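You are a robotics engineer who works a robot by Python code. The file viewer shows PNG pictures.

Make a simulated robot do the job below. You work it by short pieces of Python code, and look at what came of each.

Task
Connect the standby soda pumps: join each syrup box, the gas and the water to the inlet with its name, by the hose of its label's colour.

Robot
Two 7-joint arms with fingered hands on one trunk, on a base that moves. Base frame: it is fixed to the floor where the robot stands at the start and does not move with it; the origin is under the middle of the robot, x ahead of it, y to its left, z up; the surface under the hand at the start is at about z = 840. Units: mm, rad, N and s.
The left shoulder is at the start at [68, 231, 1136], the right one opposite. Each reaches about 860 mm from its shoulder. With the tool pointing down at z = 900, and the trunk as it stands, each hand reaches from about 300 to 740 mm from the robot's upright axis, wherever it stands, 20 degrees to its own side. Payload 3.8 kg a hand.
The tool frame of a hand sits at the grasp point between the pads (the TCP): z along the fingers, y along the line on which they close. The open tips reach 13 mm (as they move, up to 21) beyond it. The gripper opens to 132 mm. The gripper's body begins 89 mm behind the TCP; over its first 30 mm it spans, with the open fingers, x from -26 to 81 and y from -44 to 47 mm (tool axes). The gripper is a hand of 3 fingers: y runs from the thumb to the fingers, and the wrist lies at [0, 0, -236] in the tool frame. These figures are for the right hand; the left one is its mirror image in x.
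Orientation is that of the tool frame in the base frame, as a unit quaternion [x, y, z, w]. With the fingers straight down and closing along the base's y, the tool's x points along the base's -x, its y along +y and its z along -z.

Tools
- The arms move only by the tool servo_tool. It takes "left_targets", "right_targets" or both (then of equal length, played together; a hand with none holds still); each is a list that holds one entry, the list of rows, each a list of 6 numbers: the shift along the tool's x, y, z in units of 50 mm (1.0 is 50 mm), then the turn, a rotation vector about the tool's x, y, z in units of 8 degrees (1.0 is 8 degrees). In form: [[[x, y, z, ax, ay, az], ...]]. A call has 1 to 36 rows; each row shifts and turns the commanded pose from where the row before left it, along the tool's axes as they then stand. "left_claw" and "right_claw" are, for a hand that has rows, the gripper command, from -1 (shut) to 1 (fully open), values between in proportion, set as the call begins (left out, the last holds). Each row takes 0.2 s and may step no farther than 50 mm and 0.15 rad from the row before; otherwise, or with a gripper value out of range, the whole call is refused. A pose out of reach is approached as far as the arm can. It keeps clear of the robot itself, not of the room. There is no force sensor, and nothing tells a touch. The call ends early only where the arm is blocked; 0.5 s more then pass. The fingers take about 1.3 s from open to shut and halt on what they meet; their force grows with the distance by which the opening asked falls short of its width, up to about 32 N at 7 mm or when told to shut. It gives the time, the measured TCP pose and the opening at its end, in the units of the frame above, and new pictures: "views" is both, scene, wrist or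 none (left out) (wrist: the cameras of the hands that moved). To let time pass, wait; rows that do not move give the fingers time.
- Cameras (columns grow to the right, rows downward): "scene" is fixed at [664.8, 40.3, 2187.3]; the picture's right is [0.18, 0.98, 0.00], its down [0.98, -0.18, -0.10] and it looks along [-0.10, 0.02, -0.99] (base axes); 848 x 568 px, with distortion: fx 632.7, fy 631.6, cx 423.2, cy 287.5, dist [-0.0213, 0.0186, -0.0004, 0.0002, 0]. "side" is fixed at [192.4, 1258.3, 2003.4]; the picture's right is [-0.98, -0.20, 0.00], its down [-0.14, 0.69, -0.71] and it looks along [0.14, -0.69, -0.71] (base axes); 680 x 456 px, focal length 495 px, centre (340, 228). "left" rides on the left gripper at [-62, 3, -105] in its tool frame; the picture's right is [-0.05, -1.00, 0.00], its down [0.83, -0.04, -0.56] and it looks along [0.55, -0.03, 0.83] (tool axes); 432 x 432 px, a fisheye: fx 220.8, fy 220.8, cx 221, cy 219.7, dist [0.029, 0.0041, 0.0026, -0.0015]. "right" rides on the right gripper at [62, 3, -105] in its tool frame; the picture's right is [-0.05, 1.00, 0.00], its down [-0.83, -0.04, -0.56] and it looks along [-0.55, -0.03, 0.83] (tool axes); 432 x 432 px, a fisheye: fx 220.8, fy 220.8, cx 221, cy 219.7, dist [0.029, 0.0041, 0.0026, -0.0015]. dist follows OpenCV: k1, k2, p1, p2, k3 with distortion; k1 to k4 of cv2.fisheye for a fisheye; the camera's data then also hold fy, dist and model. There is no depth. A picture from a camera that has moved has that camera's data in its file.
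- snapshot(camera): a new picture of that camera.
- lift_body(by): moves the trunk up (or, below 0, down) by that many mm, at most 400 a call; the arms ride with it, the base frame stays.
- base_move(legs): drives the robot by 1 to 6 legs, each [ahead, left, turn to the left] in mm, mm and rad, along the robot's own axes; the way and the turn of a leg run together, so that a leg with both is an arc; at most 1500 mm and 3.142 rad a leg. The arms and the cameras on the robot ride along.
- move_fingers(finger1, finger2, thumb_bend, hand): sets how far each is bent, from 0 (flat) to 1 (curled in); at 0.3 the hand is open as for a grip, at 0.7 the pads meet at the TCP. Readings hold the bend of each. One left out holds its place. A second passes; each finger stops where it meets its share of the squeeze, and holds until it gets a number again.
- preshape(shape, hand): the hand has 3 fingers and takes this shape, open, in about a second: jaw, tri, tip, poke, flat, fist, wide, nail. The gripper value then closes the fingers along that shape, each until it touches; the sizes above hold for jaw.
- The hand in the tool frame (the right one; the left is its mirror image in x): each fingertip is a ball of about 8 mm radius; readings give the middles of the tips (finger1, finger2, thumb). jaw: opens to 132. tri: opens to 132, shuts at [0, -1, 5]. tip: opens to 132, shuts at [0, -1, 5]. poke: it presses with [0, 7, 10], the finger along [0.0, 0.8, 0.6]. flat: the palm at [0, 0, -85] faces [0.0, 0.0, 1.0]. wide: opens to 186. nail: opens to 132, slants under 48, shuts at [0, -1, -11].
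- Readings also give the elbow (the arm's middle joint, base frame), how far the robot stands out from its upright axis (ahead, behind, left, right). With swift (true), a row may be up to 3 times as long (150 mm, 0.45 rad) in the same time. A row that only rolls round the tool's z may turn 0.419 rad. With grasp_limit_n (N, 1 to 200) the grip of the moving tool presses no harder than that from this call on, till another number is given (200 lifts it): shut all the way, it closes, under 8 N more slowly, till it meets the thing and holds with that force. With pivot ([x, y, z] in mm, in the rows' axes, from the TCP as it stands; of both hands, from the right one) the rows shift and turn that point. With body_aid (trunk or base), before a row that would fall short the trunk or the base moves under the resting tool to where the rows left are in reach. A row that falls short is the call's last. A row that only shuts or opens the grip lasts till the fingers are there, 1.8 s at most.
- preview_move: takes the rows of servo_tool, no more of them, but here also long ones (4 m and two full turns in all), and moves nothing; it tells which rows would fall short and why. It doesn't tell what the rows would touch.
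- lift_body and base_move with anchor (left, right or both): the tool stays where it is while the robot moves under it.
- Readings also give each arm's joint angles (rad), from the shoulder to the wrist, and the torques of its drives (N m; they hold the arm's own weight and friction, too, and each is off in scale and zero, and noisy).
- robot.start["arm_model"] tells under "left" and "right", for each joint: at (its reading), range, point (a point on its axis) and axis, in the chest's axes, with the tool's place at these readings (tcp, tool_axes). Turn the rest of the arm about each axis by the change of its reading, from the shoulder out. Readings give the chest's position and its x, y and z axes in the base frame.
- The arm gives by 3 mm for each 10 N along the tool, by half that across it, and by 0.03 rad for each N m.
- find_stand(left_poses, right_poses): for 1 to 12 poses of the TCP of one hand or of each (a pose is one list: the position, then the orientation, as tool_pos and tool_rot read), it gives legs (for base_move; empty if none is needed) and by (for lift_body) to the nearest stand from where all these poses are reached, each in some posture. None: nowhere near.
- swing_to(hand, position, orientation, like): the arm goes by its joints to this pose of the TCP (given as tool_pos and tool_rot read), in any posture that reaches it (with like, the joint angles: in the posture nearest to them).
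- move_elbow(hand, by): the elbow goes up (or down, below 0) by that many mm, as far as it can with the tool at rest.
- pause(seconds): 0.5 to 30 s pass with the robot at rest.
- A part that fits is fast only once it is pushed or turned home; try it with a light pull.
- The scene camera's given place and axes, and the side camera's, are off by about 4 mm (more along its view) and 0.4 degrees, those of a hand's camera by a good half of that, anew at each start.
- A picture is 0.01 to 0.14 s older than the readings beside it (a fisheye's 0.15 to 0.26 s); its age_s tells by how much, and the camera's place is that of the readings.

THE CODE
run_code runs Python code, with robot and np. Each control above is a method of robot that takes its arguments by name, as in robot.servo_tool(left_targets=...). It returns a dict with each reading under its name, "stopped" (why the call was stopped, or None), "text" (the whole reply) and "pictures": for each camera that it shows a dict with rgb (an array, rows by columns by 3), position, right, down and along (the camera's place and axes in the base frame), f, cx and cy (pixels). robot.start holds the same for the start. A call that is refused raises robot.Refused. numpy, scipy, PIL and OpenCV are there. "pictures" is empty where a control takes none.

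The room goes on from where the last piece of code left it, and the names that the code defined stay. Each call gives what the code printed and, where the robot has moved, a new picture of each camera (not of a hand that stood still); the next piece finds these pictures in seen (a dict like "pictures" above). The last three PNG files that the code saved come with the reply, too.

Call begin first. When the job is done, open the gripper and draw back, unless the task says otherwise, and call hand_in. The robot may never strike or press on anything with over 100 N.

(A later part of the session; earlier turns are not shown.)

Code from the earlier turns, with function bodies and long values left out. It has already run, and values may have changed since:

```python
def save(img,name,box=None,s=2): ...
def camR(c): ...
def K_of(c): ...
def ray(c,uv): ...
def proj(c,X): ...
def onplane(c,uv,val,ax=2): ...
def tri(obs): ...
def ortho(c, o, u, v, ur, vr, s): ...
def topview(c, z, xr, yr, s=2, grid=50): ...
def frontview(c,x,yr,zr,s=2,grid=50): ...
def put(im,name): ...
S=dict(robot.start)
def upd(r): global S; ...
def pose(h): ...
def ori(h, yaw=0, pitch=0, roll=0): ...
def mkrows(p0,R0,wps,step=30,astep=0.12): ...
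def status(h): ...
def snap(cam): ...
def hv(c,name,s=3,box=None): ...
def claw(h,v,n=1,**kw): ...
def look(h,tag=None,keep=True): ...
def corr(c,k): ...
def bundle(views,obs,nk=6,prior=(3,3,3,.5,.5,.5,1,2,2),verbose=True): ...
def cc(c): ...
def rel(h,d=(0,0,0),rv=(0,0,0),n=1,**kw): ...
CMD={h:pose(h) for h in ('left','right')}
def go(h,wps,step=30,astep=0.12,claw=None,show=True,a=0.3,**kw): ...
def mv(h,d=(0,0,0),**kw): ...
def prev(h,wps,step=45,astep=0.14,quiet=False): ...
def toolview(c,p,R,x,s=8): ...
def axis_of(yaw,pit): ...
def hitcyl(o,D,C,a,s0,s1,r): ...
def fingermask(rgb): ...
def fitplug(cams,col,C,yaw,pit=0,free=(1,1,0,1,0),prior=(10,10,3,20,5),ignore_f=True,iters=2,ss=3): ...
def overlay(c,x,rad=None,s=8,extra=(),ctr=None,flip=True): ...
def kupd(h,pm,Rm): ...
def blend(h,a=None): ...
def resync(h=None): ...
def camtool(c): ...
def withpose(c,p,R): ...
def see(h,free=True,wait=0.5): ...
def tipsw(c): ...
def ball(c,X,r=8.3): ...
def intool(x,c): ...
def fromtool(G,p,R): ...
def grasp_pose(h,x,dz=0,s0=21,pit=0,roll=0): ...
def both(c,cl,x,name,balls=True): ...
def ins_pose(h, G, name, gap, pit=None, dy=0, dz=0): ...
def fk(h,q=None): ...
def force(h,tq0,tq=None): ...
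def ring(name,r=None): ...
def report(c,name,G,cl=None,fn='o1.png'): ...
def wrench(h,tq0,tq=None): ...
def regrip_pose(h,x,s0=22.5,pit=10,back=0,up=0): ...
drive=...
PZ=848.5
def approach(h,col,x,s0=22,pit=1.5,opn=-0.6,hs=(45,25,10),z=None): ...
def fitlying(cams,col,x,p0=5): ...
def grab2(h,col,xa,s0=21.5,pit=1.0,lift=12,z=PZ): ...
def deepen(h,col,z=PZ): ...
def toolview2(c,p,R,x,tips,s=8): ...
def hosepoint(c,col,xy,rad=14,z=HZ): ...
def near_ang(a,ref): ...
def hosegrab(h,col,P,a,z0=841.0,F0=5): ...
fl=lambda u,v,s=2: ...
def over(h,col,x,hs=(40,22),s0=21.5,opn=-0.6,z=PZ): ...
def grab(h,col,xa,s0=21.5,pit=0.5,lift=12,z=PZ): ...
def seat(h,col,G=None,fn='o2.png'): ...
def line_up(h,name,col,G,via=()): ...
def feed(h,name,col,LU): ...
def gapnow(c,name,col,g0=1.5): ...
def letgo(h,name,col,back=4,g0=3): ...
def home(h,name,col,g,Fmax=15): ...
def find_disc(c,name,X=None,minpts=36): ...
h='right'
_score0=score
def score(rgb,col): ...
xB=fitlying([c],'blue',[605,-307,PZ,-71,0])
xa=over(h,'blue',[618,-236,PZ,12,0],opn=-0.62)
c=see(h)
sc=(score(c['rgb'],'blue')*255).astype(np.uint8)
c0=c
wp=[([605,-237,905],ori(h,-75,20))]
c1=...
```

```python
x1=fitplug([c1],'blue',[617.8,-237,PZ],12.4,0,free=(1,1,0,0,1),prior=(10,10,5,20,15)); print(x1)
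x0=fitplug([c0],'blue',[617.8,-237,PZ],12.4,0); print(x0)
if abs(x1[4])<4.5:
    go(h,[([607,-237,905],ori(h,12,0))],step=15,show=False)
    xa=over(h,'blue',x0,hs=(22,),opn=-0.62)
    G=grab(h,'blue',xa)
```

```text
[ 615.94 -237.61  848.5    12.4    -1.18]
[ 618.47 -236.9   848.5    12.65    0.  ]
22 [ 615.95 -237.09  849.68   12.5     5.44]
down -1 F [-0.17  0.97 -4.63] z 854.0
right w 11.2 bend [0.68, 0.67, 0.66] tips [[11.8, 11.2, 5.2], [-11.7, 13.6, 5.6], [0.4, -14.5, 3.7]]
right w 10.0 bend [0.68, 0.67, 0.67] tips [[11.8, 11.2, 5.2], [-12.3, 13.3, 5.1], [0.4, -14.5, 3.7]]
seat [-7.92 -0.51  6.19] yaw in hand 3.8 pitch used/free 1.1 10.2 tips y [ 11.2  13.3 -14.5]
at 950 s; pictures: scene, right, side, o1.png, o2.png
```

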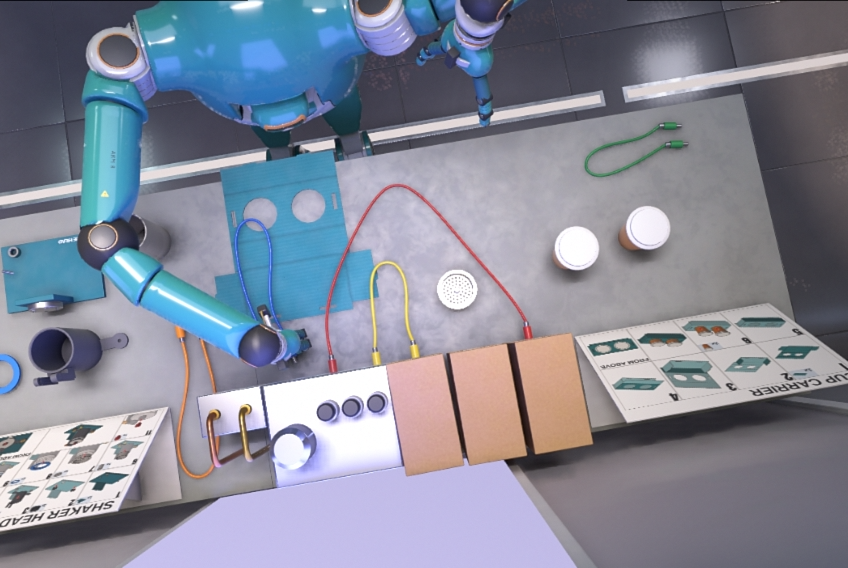

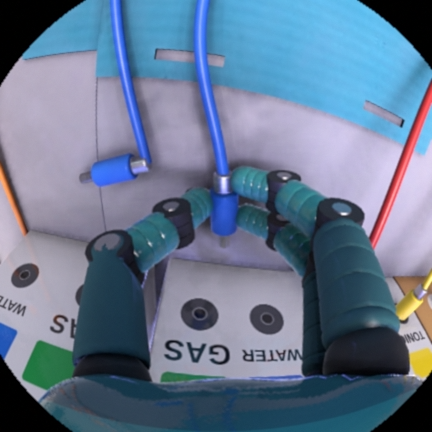

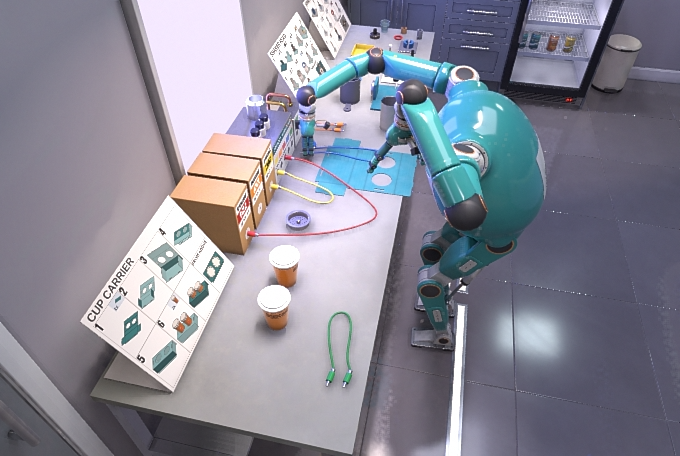

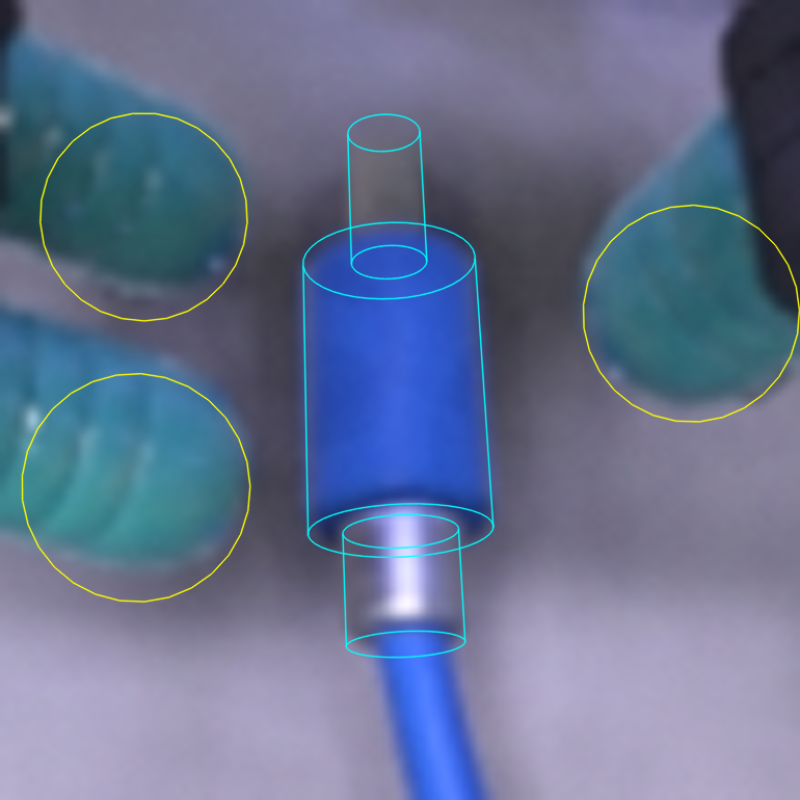

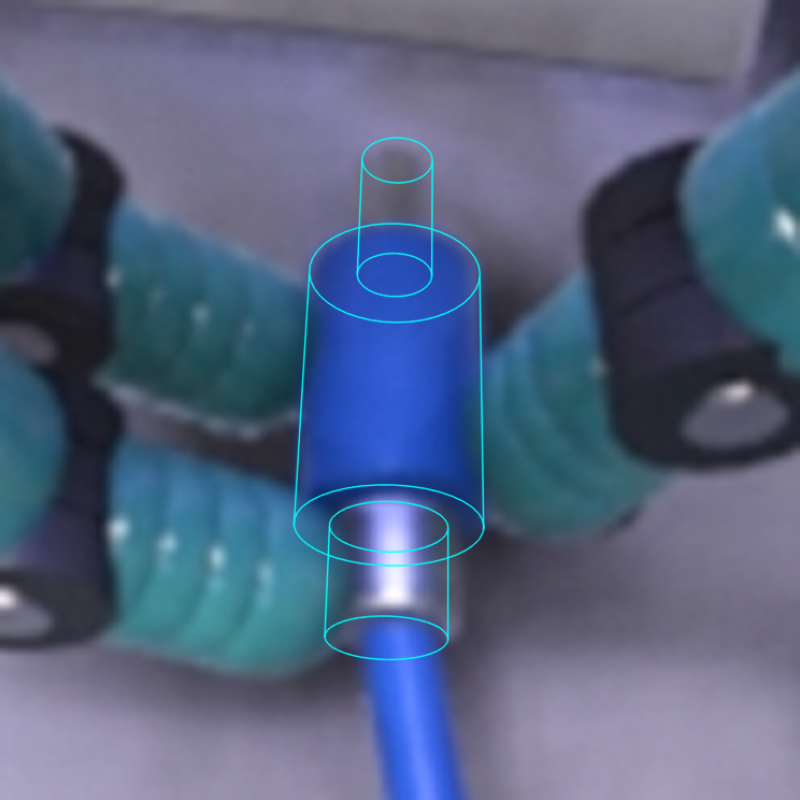

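```python
p,R=CMD[h]
LU=line_up(h,'WATER','blue',G,via=[([p[0],p[1],897],R)])
print(LU[:3])
```

```text
seat [-8.09 -0.41  6.19] yaw in hand 3.2 pitch used/free 0.6 7.7 tips y [ 11.2  13.3 -14.5]
24 [0.   0.17 1.44] 11.8
19 [ 0.   -0.05  0.06] 11.9
14 [0.   0.34 1.09] 11.9
((array([-8.09, -0.41,  6.19]), array([-1.  , -0.06, -0.01])), np.float64(0.24346565499776887), np.float64(-0.4282800908093236))
at 959 s; pictures: scene, right, side, o2.png, o1.png
```

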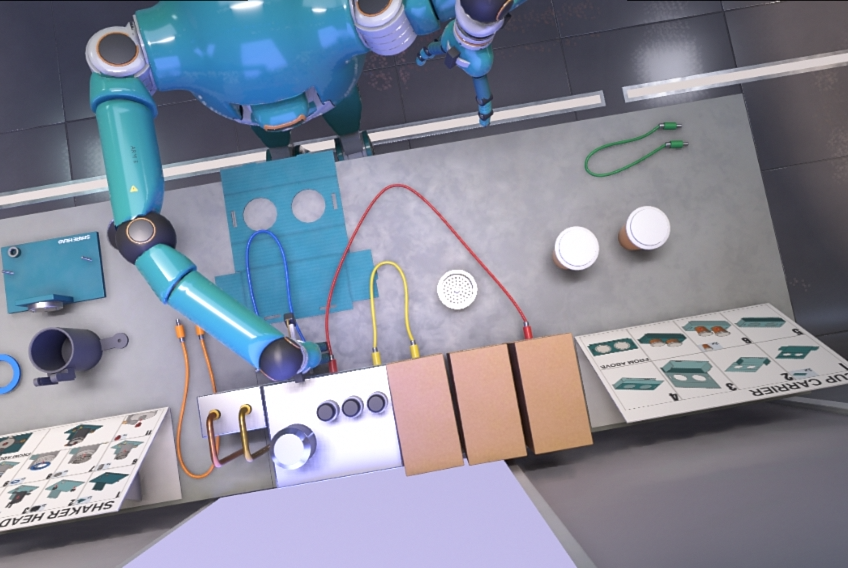

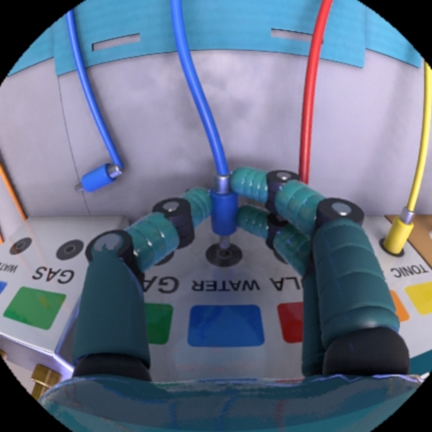

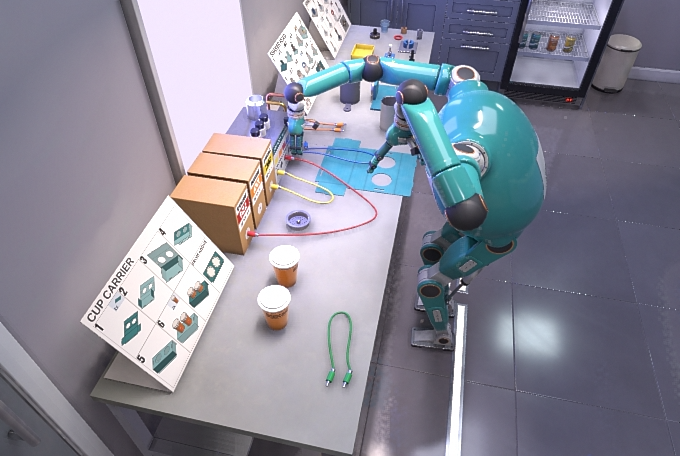

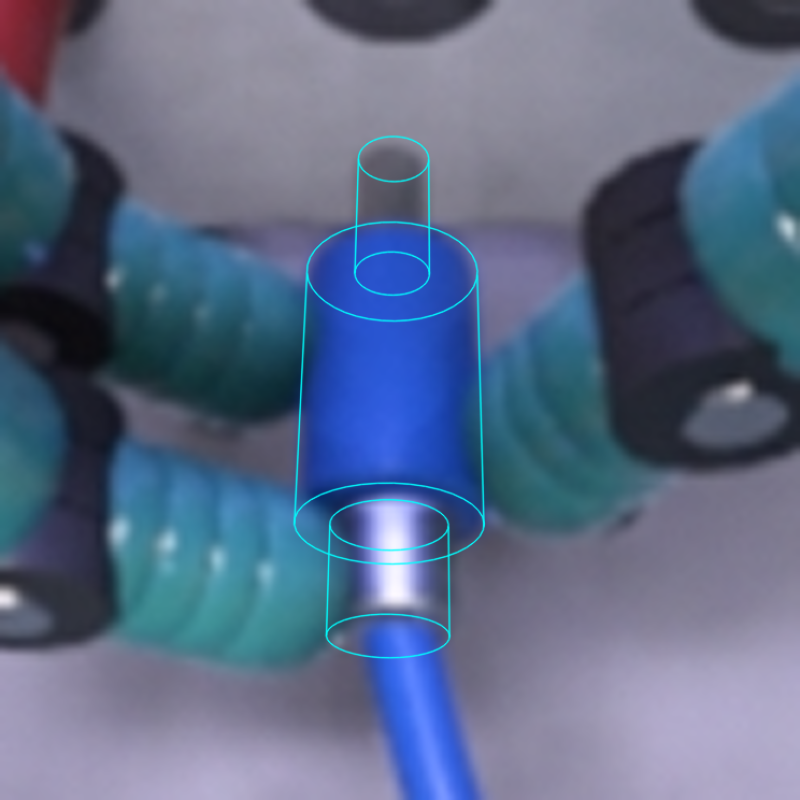

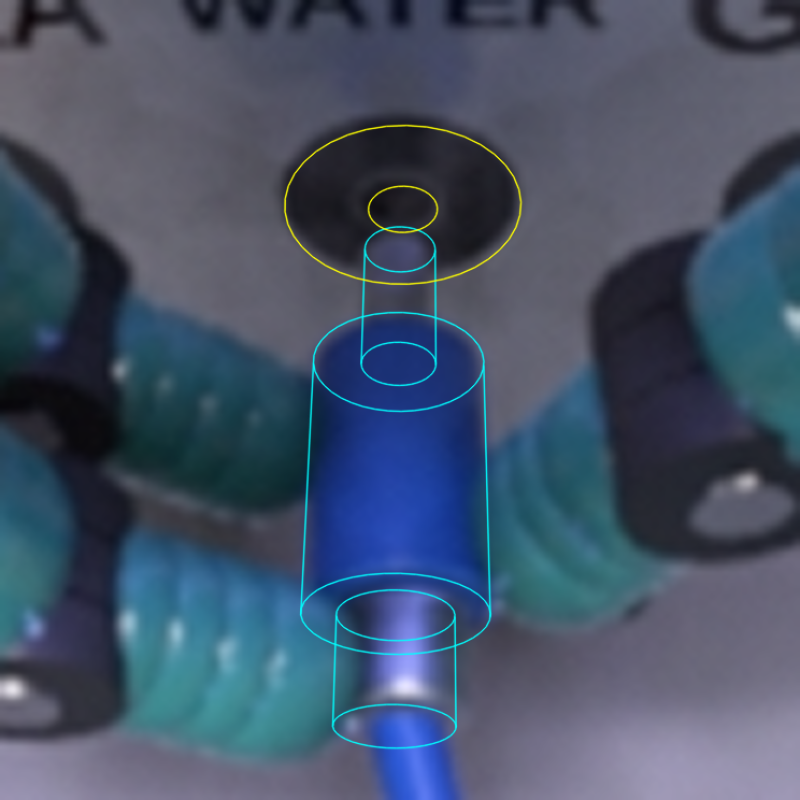

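```python
LU=(LU[0],LU[1],LU[2]+0.9,LU[3])
r=feed(h,'WATER','blue',LU)
print(r)
if r: g=letgo(h,'WATER','blue',g0=4)
```

```text
2 F [-0.41  0.06 -0.29] dev [ 0.33  0.32 -0.4 ]
0 F [-0.21 -0.07 -0.41] dev [ 0.29  0.58 -0.37]
-2 F [ 0.   -0.19 -0.19] dev [-0.27 -0.9  -0.2 ]
-4 F [0.29 0.49 0.41] dev [-0.07  0.7  -0.42]
-6 F [2.55 0.09 0.75] dev [-1.28  0.91 -0.71]
-8 F [ 3.71 -0.42  0.09] dev [-2.36  0.37 -1.15]
-10 F [ 3.26 -1.04  0.1 ] dev [-1.62 -0.05 -0.87]
-12 F [ 6.41 -1.01 -0.59] dev [-2.94  0.45 -1.01]
-14 F [ 9.43 -1.18 -0.54] dev [-3.85  0.25 -0.34]
-16 F [11.05 -1.1  -0.69] dev [-5.63  0.23 -0.29]
(-16, 5, array([11.05, -1.1 , -0.69]))
right w 24.0 bend [0.63, 0.63, 0.63] tips [[12.1, 20.4, 4.9], [-11.9, 19.7, 5.2], [0.5, -21.4, 5.0]]
gap (6.3, True) [ 656.47 -199.51  891.42   -0.12    0.  ] [ 0.   -0.03  0.42]
at 974 s; pictures: scene, right, side, o1.png
```

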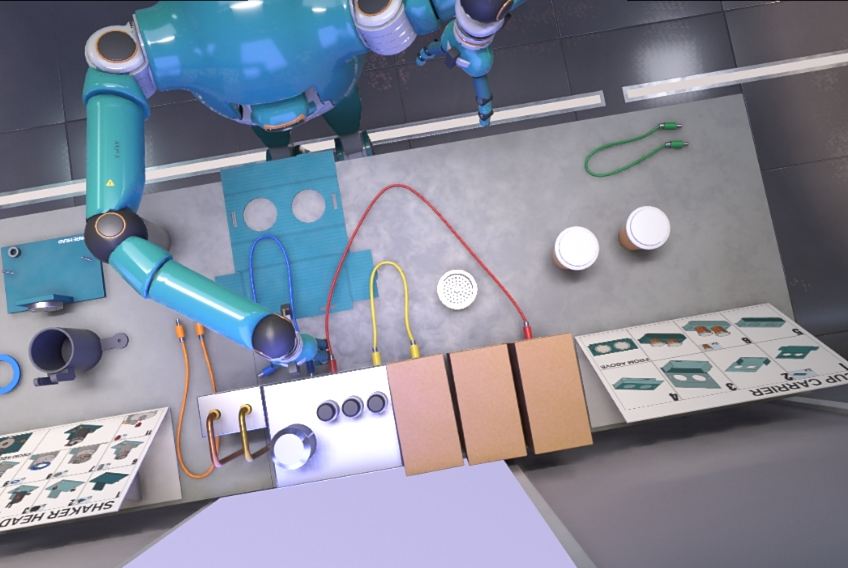

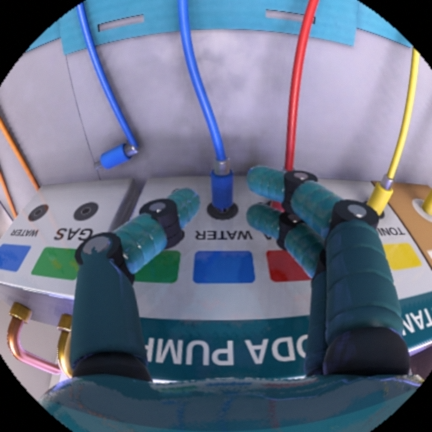

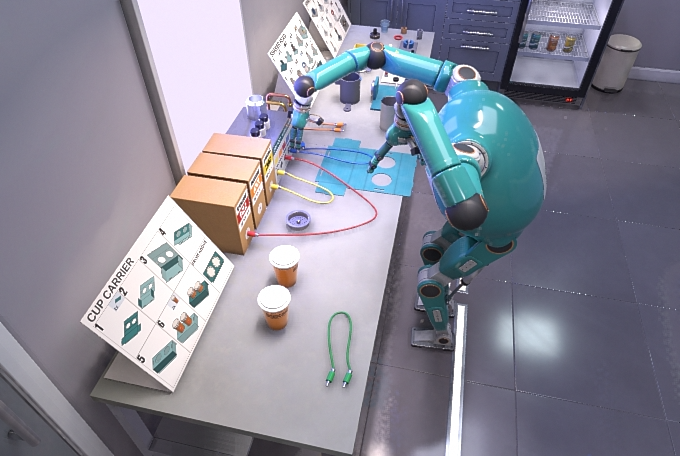

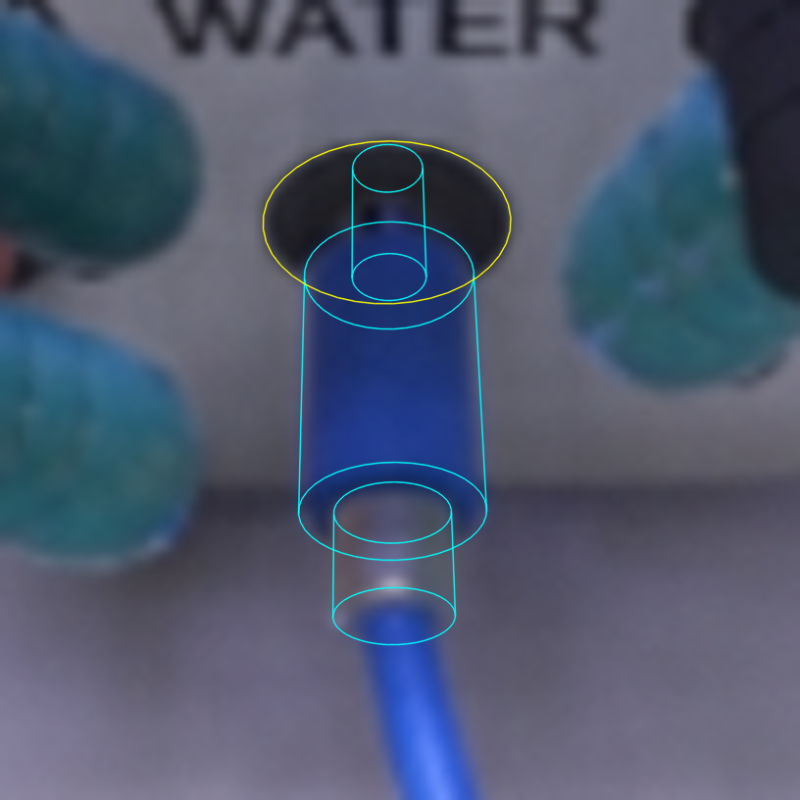

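```python
g=home(h,'WATER','blue',g,Fmax=16)
```

```text
right w 9.6 bend [0.67, 0.66, 0.68] tips [[12.3, 12.4, 4.9], [-11.5, 14.3, 4.6], [-0.5, -13.0, 4.8]]
right w 10.4 bend [0.67, 0.66, 0.68] tips [[12.3, 12.4, 4.9], [-12.2, 13.6, 4.6], [-0.1, -12.2, 2.7]]
closed [0.47 0.34 0.14] (6.9, True)
2 [ 3.58 -0.39  0.13] [ 0.54 -0.2  -0.86] (7.0, True) -8.4
4 [6.64 0.19 0.24] [ 0.02 -0.19 -1.06] (7.1, True) -8.7
6 [10.66 -0.21  0.41] [ 1.38 -0.26  0.13] (5.9, True) -8.5
8 [13.01 -0.62  0.38] [ 2.32  0.7  -0.28] (5.2, True) -8.3
10 [10.67 -0.77 -0.17] [5.34 0.47 0.19] (0.6, False) -9.6
12 [11.9   0.12  0.18] [ 5.91  0.87 -0.18] (0.2, False) -9.5
14 [15.32 -0.1   0.81] [ 6.34  0.76 -0.62] (0.3, False) -9.1
16 [19.73  0.48  0.23] [6.84 0.65 0.1 ] (-0.6, False) -9.4
pull 4.0 [-4.37  1.18 -0.44] [6.15 0.81 0.55] (-1.4, False)
again [17.82 -0.44 -0.43] (-1.6, False)
right w 24.8 bend [0.62, 0.62, 0.62] tips [[11.9, 21.1, 6.2], [-12.4, 21.0, 4.7], [-0.2, -22.4, 4.0]]
gap (-1.9, False) [ 664.71 -198.96  891.     -1.23    0.  ] [0. 0. 0.]
at 999 s; pictures: scene, side, o1.png
```

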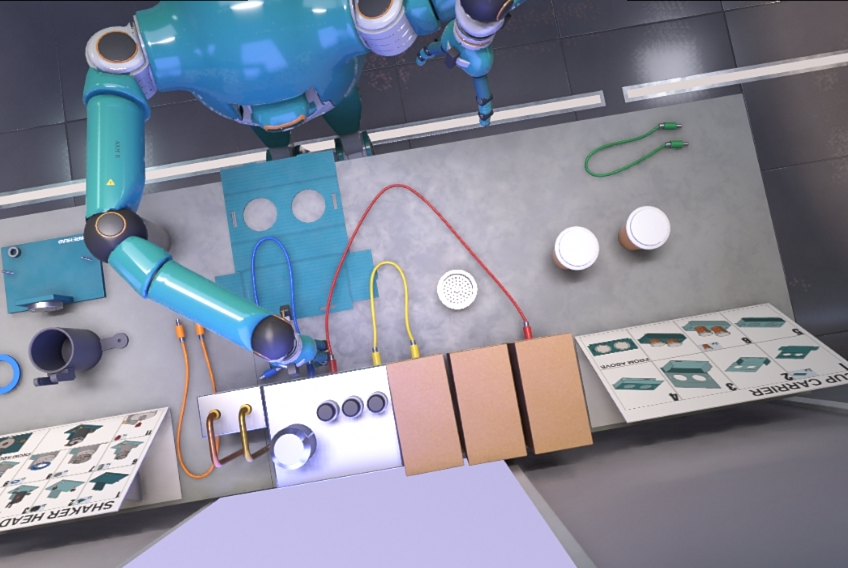

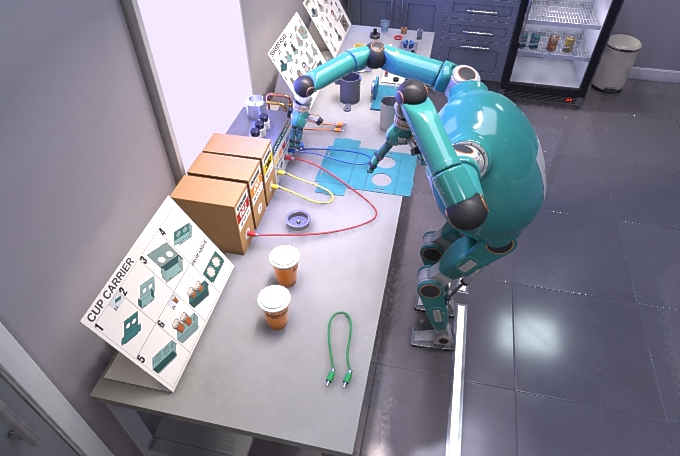

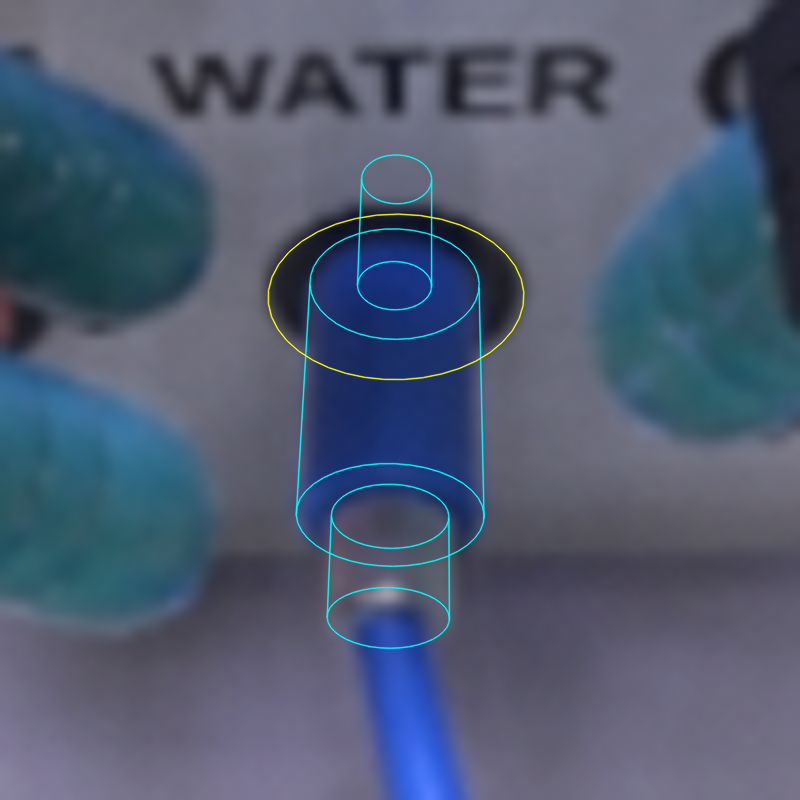

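```python
p,R=CMD[h]
go(h,[(p+[-25,0,15],R),([595,-290,925],ori(h,0,0))],step=15)
c=see(h)
put(topview(c,PZ,(540,690),(-400,-200),s=5,grid=10),'o1.png')
```

```text
right pos [ 594.9 -288.4  926.4] yaw/roll/pitch [0.23 0.23 0.23] w 24.8 q [ 2.08  0.88 -1.59  1.32  1.85 -1.44 -0.73] elbow [378.0, -494.5, 1192.9] t 1001.3
at 1002 s; pictures: scene, right, side, o1.png
```

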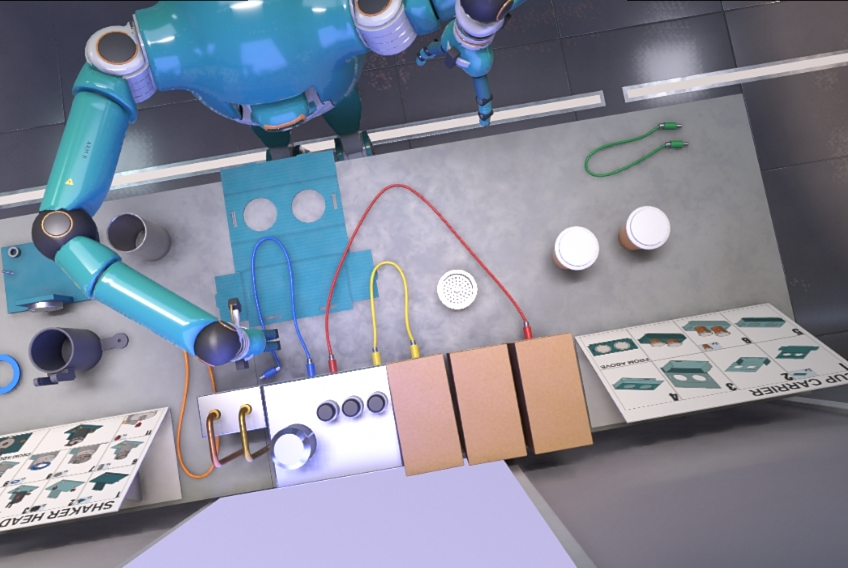

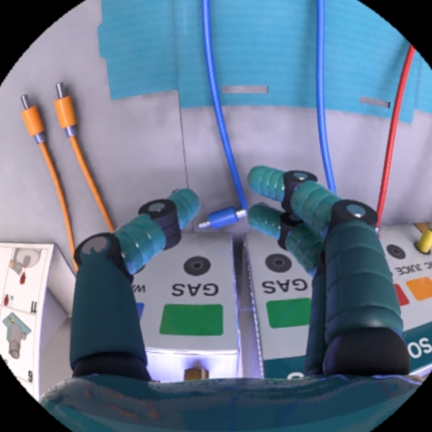

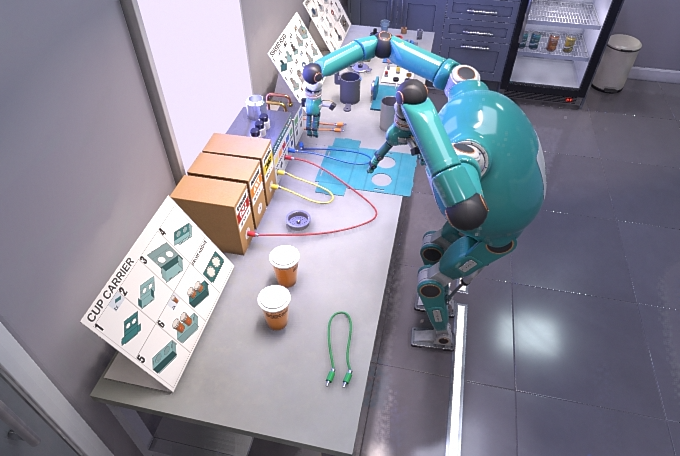

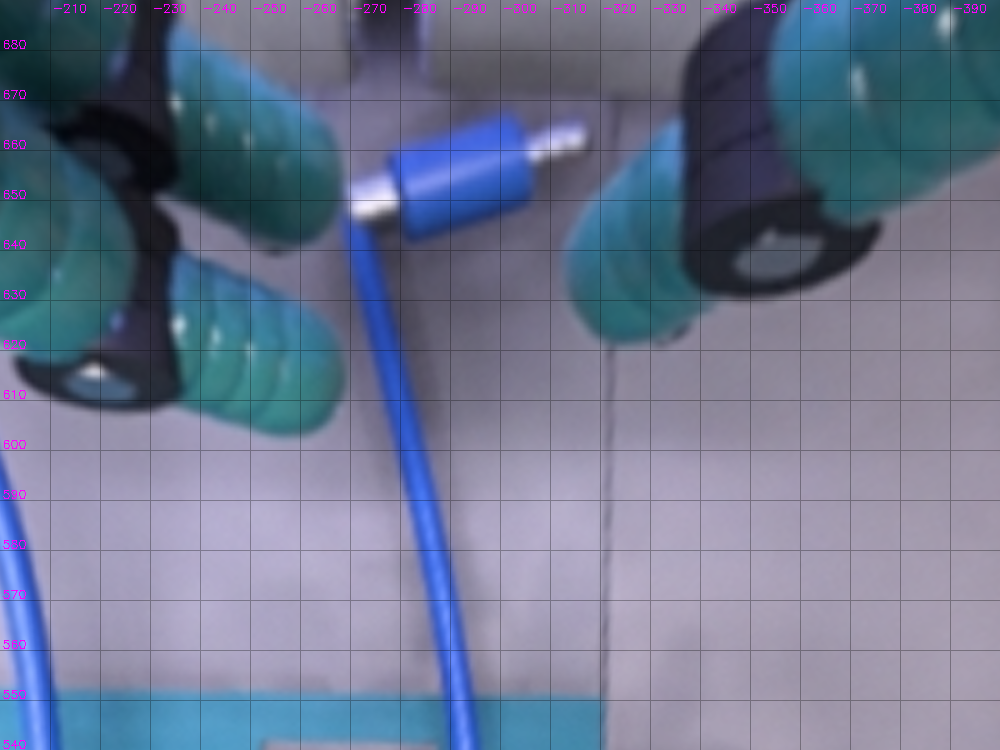

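```python
upd(robot.preshape(shape='nail',hand=h)); claw(h,-0.7,n=4)
P,a=hosegrab(h,'blue',[615,-278.5],13)
claw(h,-1,n=2,grasp_limit_n=8)
p,R=CMD[h]
go(h,[([P[0]-10,P[1]-5,900],R),([592,-345,905],ori(h,-3,0))],step=6)
c=see(h,wait=1); put(topview(c,870,(540,690),(-420,-220),s=5,grid=10),'o1.png')
```

```text
right w 19.9 bend [0.7, 0.7, 0.53] tips [[12.2, 18.6, -10.6], [-11.7, 17.3, -11.2], [0.0, -18.8, -10.8]]
hose [ 614.9  -278.09  844.  ] 14.26458885813065
0 F [-0.46 -0.18  1.46] z 840.7
-2 F [-0.13  0.04  0.59] z 838.7
-3.5 F [-0.27  0.01  0.43] z 837.5
-5 F [-0.11 -0.43 -0.3 ] z 836.3
-6.5 F [ 0.19  0.13 -3.92] z 836.3
right w 0.7 bend [0.76, 0.75, 0.57] tips [[11.9, 5.6, -10.6], [-12.2, 6.4, -11.1], [-0.1, -14.2, -12.3]]
w 0.0 [[ 12.4   5.2 -10.5]
 [-12.4   6.2 -10. ]
 [ -0.1 -13.5 -12.4]]
right w 0.2 bend [0.75, 0.75, 0.89] tips [[12.4, 5.2, -10.5], [-12.5, 6.5, -11.7], [-0.1, -13.5, -12.4]]
right pos [ 593.5 -346.6  905.7] yaw/roll/pitch [-2.86 -0.11  0.12] w 0.2 q [ 2.02  0.99 -1.61  1.37  1.82 -1.4  -0.75] elbow [365.6, -530.9, 1185.6] t 1023.2
at 1025 s; pictures: scene, right, side, o2.png, o1.png
```

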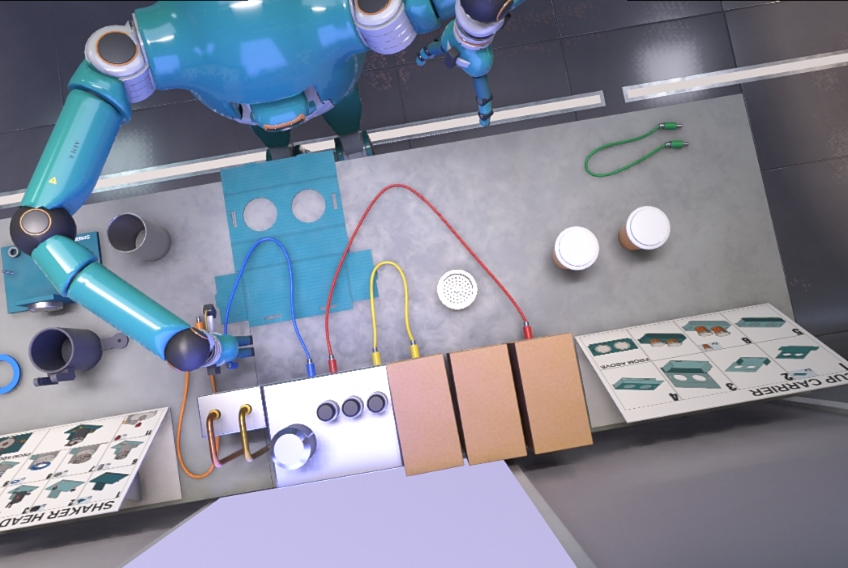

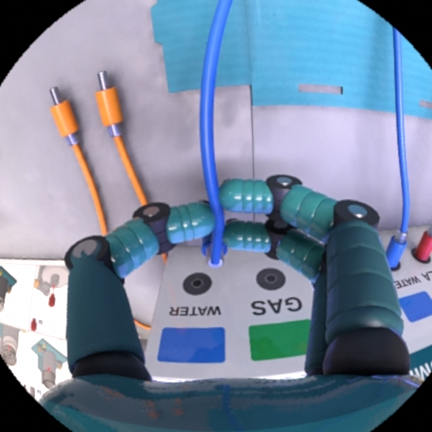

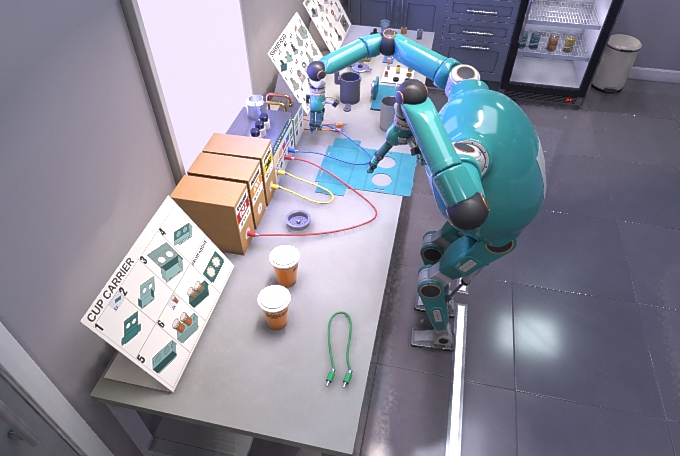

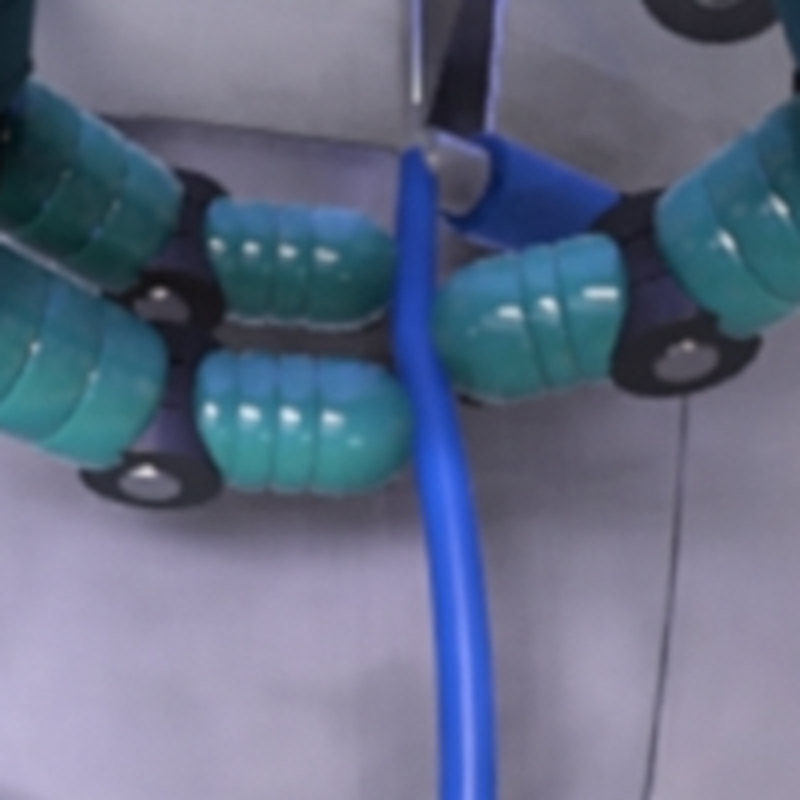

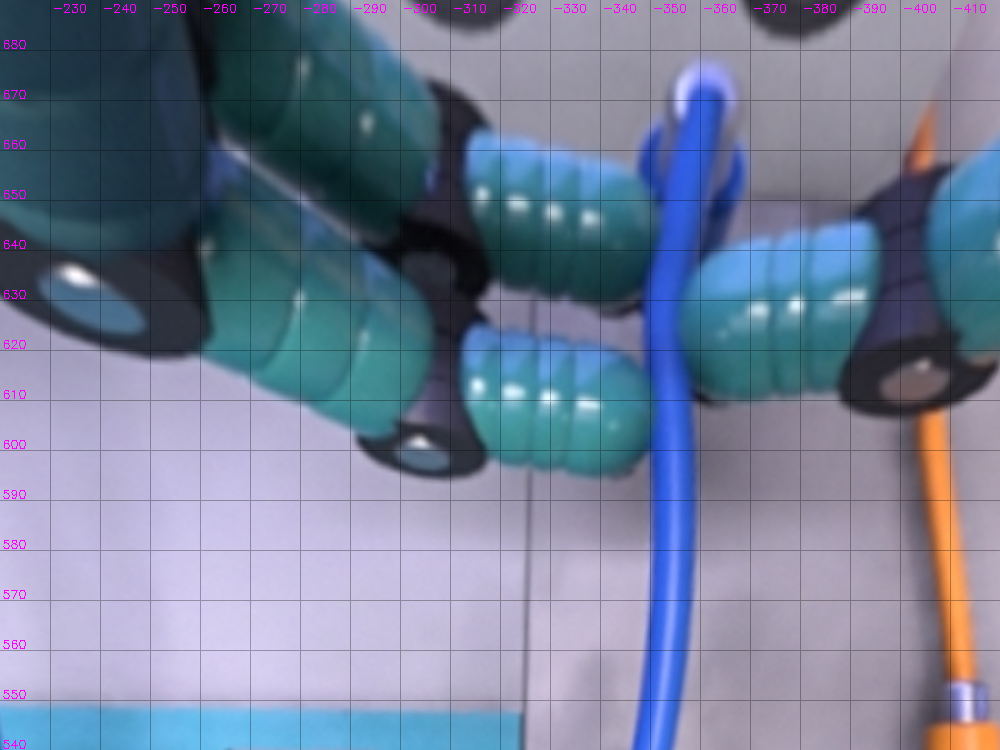

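```python
R=ori(h,-3,0)
go(h,[([600,-347,890],R),([598,-347,882],R),([588,-347,877],R),([572,-346,866],R),([558,-345,853],R),([552,-345,843],R)],step=4,show=False)
claw(h,-0.7,n=4)
mv(h,(0,0,20),step=6,show=False); mv(h,(20,0,45),step=15,show=False)
upd(robot.preshape(shape='jaw',hand=h)); claw(h,-0.62,n=4)
c=see(h); put(topview(c,PZ,(540,690),(-420,-220),s=5,grid=10),'o1.png')
```

```text
right w 19.4 bend [0.7, 0.7, 0.53] tips [[12.9, 18.6, -11.3], [-12.1, 18.5, -10.8], [-0.2, -18.6, -11.9]]
right w 24.6 bend [0.63, 0.63, 0.63] tips [[11.6, 20.3, 4.7], [-11.4, 19.9, 5.1], [0.0, -21.7, 4.0]]
at 1043 s; pictures: scene, right, side, o1.png
```

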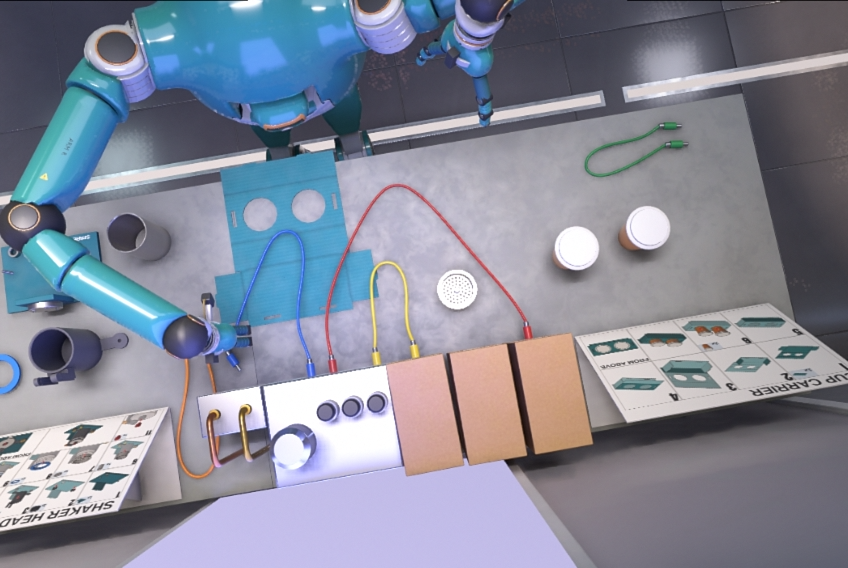

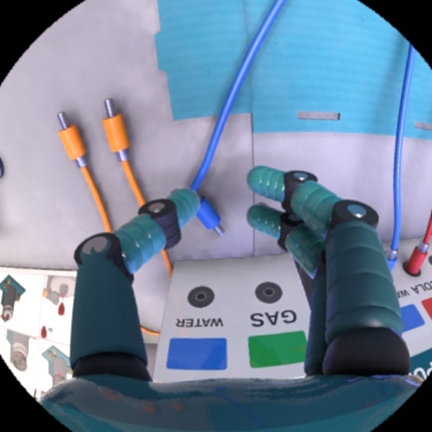

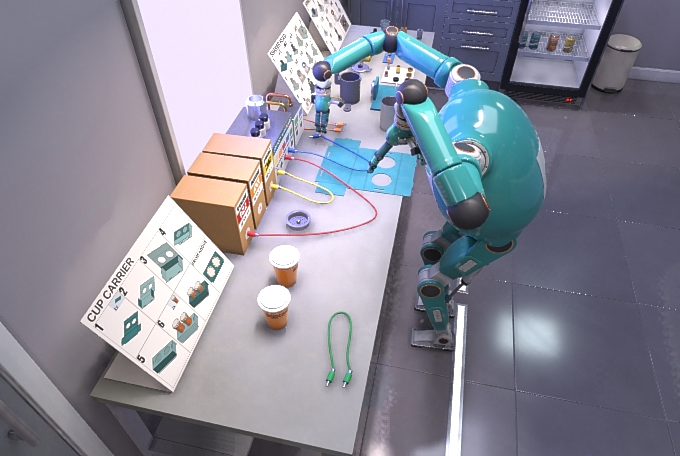

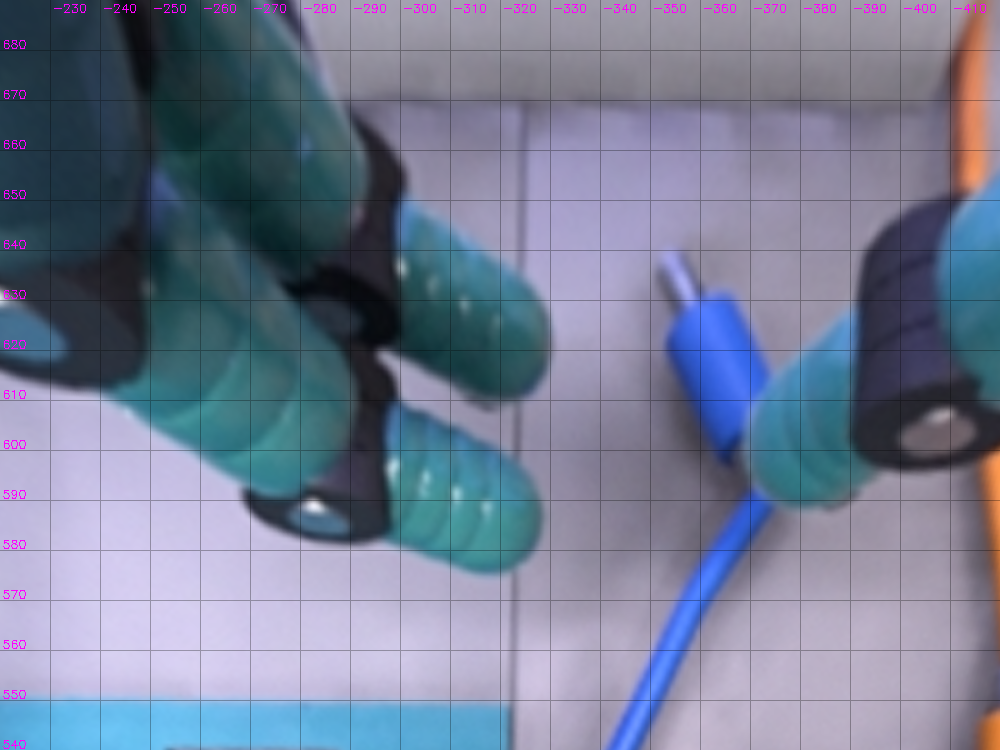

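```python
drive([[0,-70,0]])
wp=[([605,-365,905],ori(h,-64,20))]
if prev(h,wp):
    go(h,wp,step=15); c1=see(h)
    x1=fitplug([c1],'blue',[614,-365,PZ],26,0); print(x1)
    x1=fitplug([c1],'blue',x1[:3],26,0,free=(1,1,0,0,1),prior=(10,10,5,20,15)); print(x1)
    go(h,[([603,-368,905],ori(h,26,0))],step=15,show=False)
    xa=over(h,'blue',x1,opn=-0.62)
    c0=see(h); x0=fitplug([c0],'blue',np.r_[xa[:2],PZ],xa[3],0); print(x0)
    x1=fitplug([c1],'blue',x1[:3],x0[3],0,free=(1,1,0,0,1),prior=(10,10,5,20,15)); print(x1)
    put(overlay(c1,x1,ctr=x1[:3]),'o2.png')
```

```text
base [3.3, -223.8, -0.004] chest [30.0, -225.1, 1113.5]
8 rows: every row is in reach
right pos [ 604.6 -365.   904.6] yaw/roll/pitch [-64.27   0.06  20.22] w 24.7 q [ 2.14  0.73 -1.75  1.35  1.61 -1.47  0.59] elbow [388.6, -517.4, 1201.1] t 1047.3
[ 611.48 -366.1   848.5    25.99    0.  ]
[ 611.51 -366.09  848.5    26.      0.66]
40 [ 613.29 -364.58  850.22   26.42    7.58]
22 [ 613.46 -364.1   849.56   25.9     4.43]
[ 613.85 -364.14  848.5    25.87    0.  ]
[ 611.49 -366.1   848.5    25.87    0.45]
at 1054 s; pictures: scene, right, left, side, o1.png, o2.png
```

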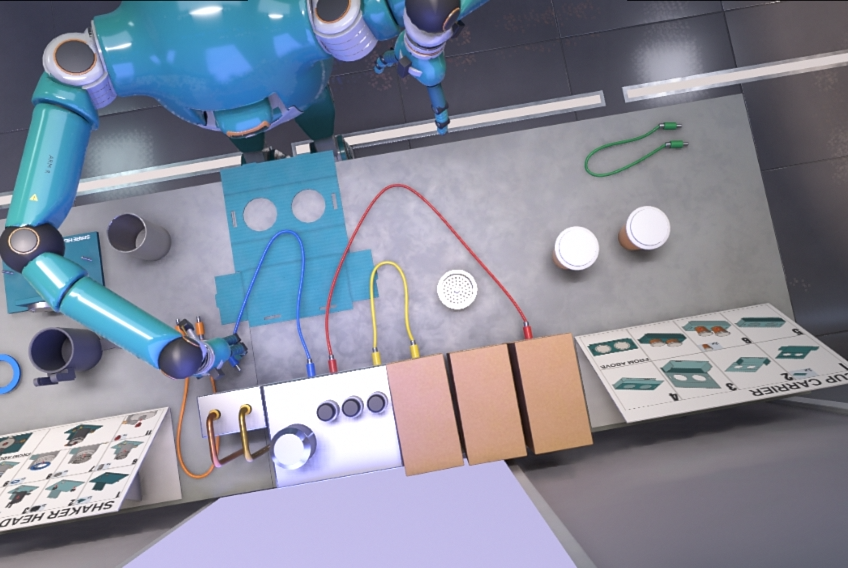

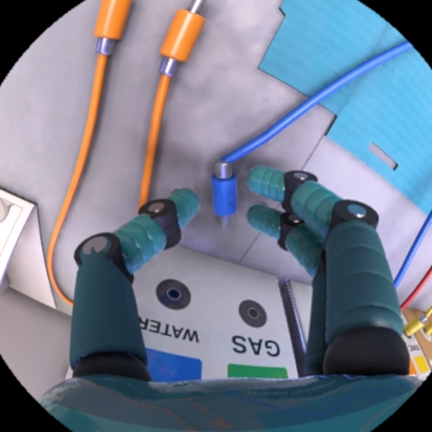

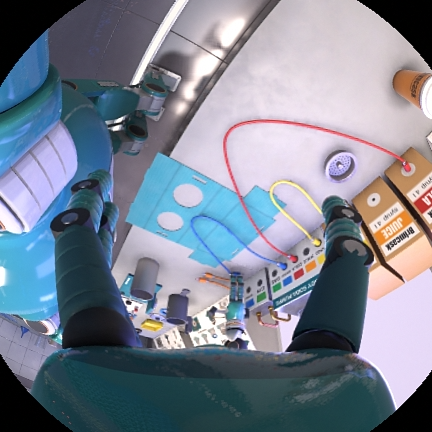

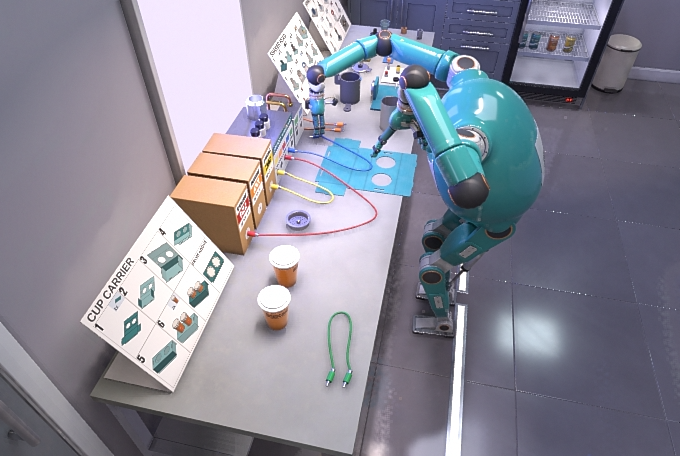

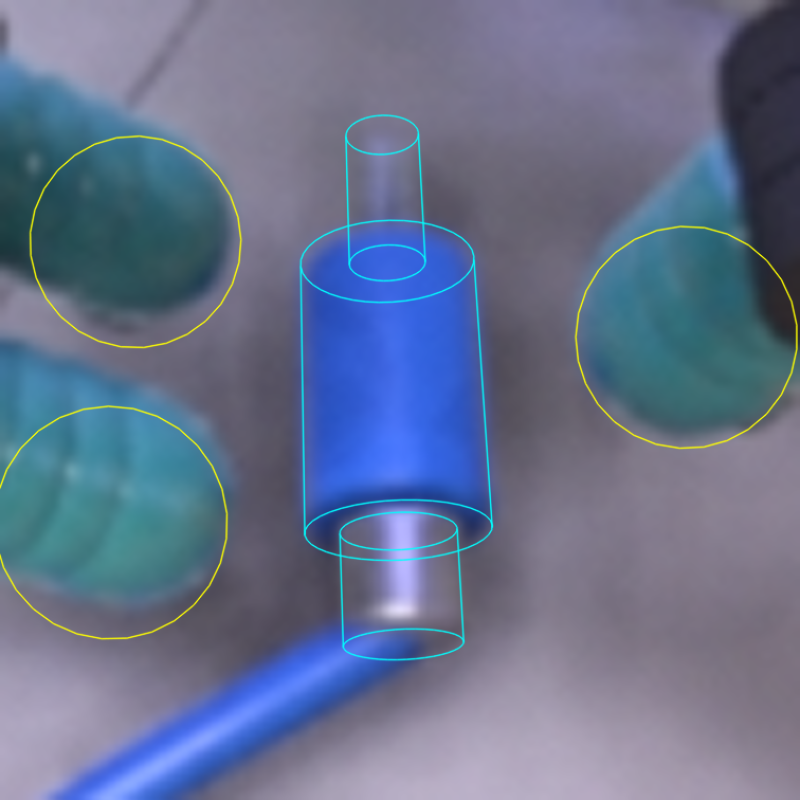

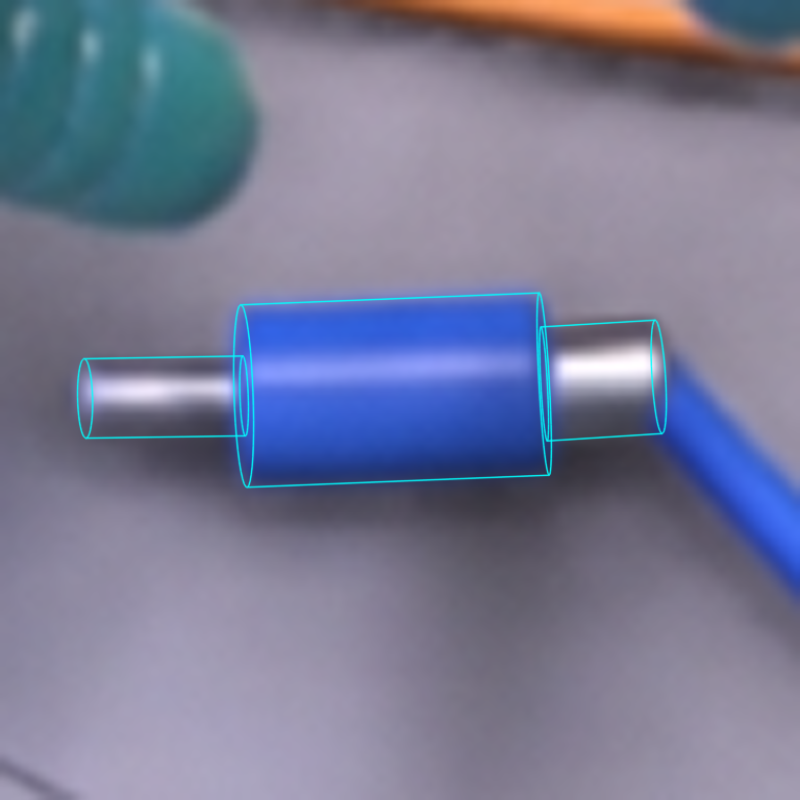

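```python
G=grab(h,'blue',xa)
if abs(S[h+'_fingertips'][2][1])>11:
    p,R=CMD[h]
    LU=line_up(h,'oWATER','blue',G,via=[([p[0],p[1],897],R)])
    print(LU[:3])
```

```text
down -2 F [-0.01 -0.13 -4.23] z 854.7
right w 11.4 bend [0.69, 0.66, 0.65] tips [[11.9, 9.9, 5.9], [-11.4, 14.1, 5.7], [-0.8, -18.5, 4.4]]
right w 8.8 bend [0.69, 0.68, 0.66] tips [[12.0, 9.0, 4.7], [-11.9, 12.5, 5.1], [0.0, -16.6, 3.9]]
seat [-7.35 -2.21  6.19] yaw in hand 0.3 pitch used/free 1.1 5.7 tips y [  9.   12.5 -16.6]
seat [-7.47 -2.04  6.19] yaw in hand -0.6 pitch used/free 0.6 5.8 tips y [  9.   12.5 -16.6]
24 [ 0.    0.02 -0.09] 11.9
19 [0.   0.34 0.11] 12.0
14 [ 0.   -0.01  0.4 ] 12.0
((array([-7.47, -2.04,  6.19]), array([-1.  ,  0.01, -0.01])), np.float64(0.2615098129734633), np.float64(-0.745517980331897))
at 1071 s; pictures: scene, right, side, o2.png, o1.png
```

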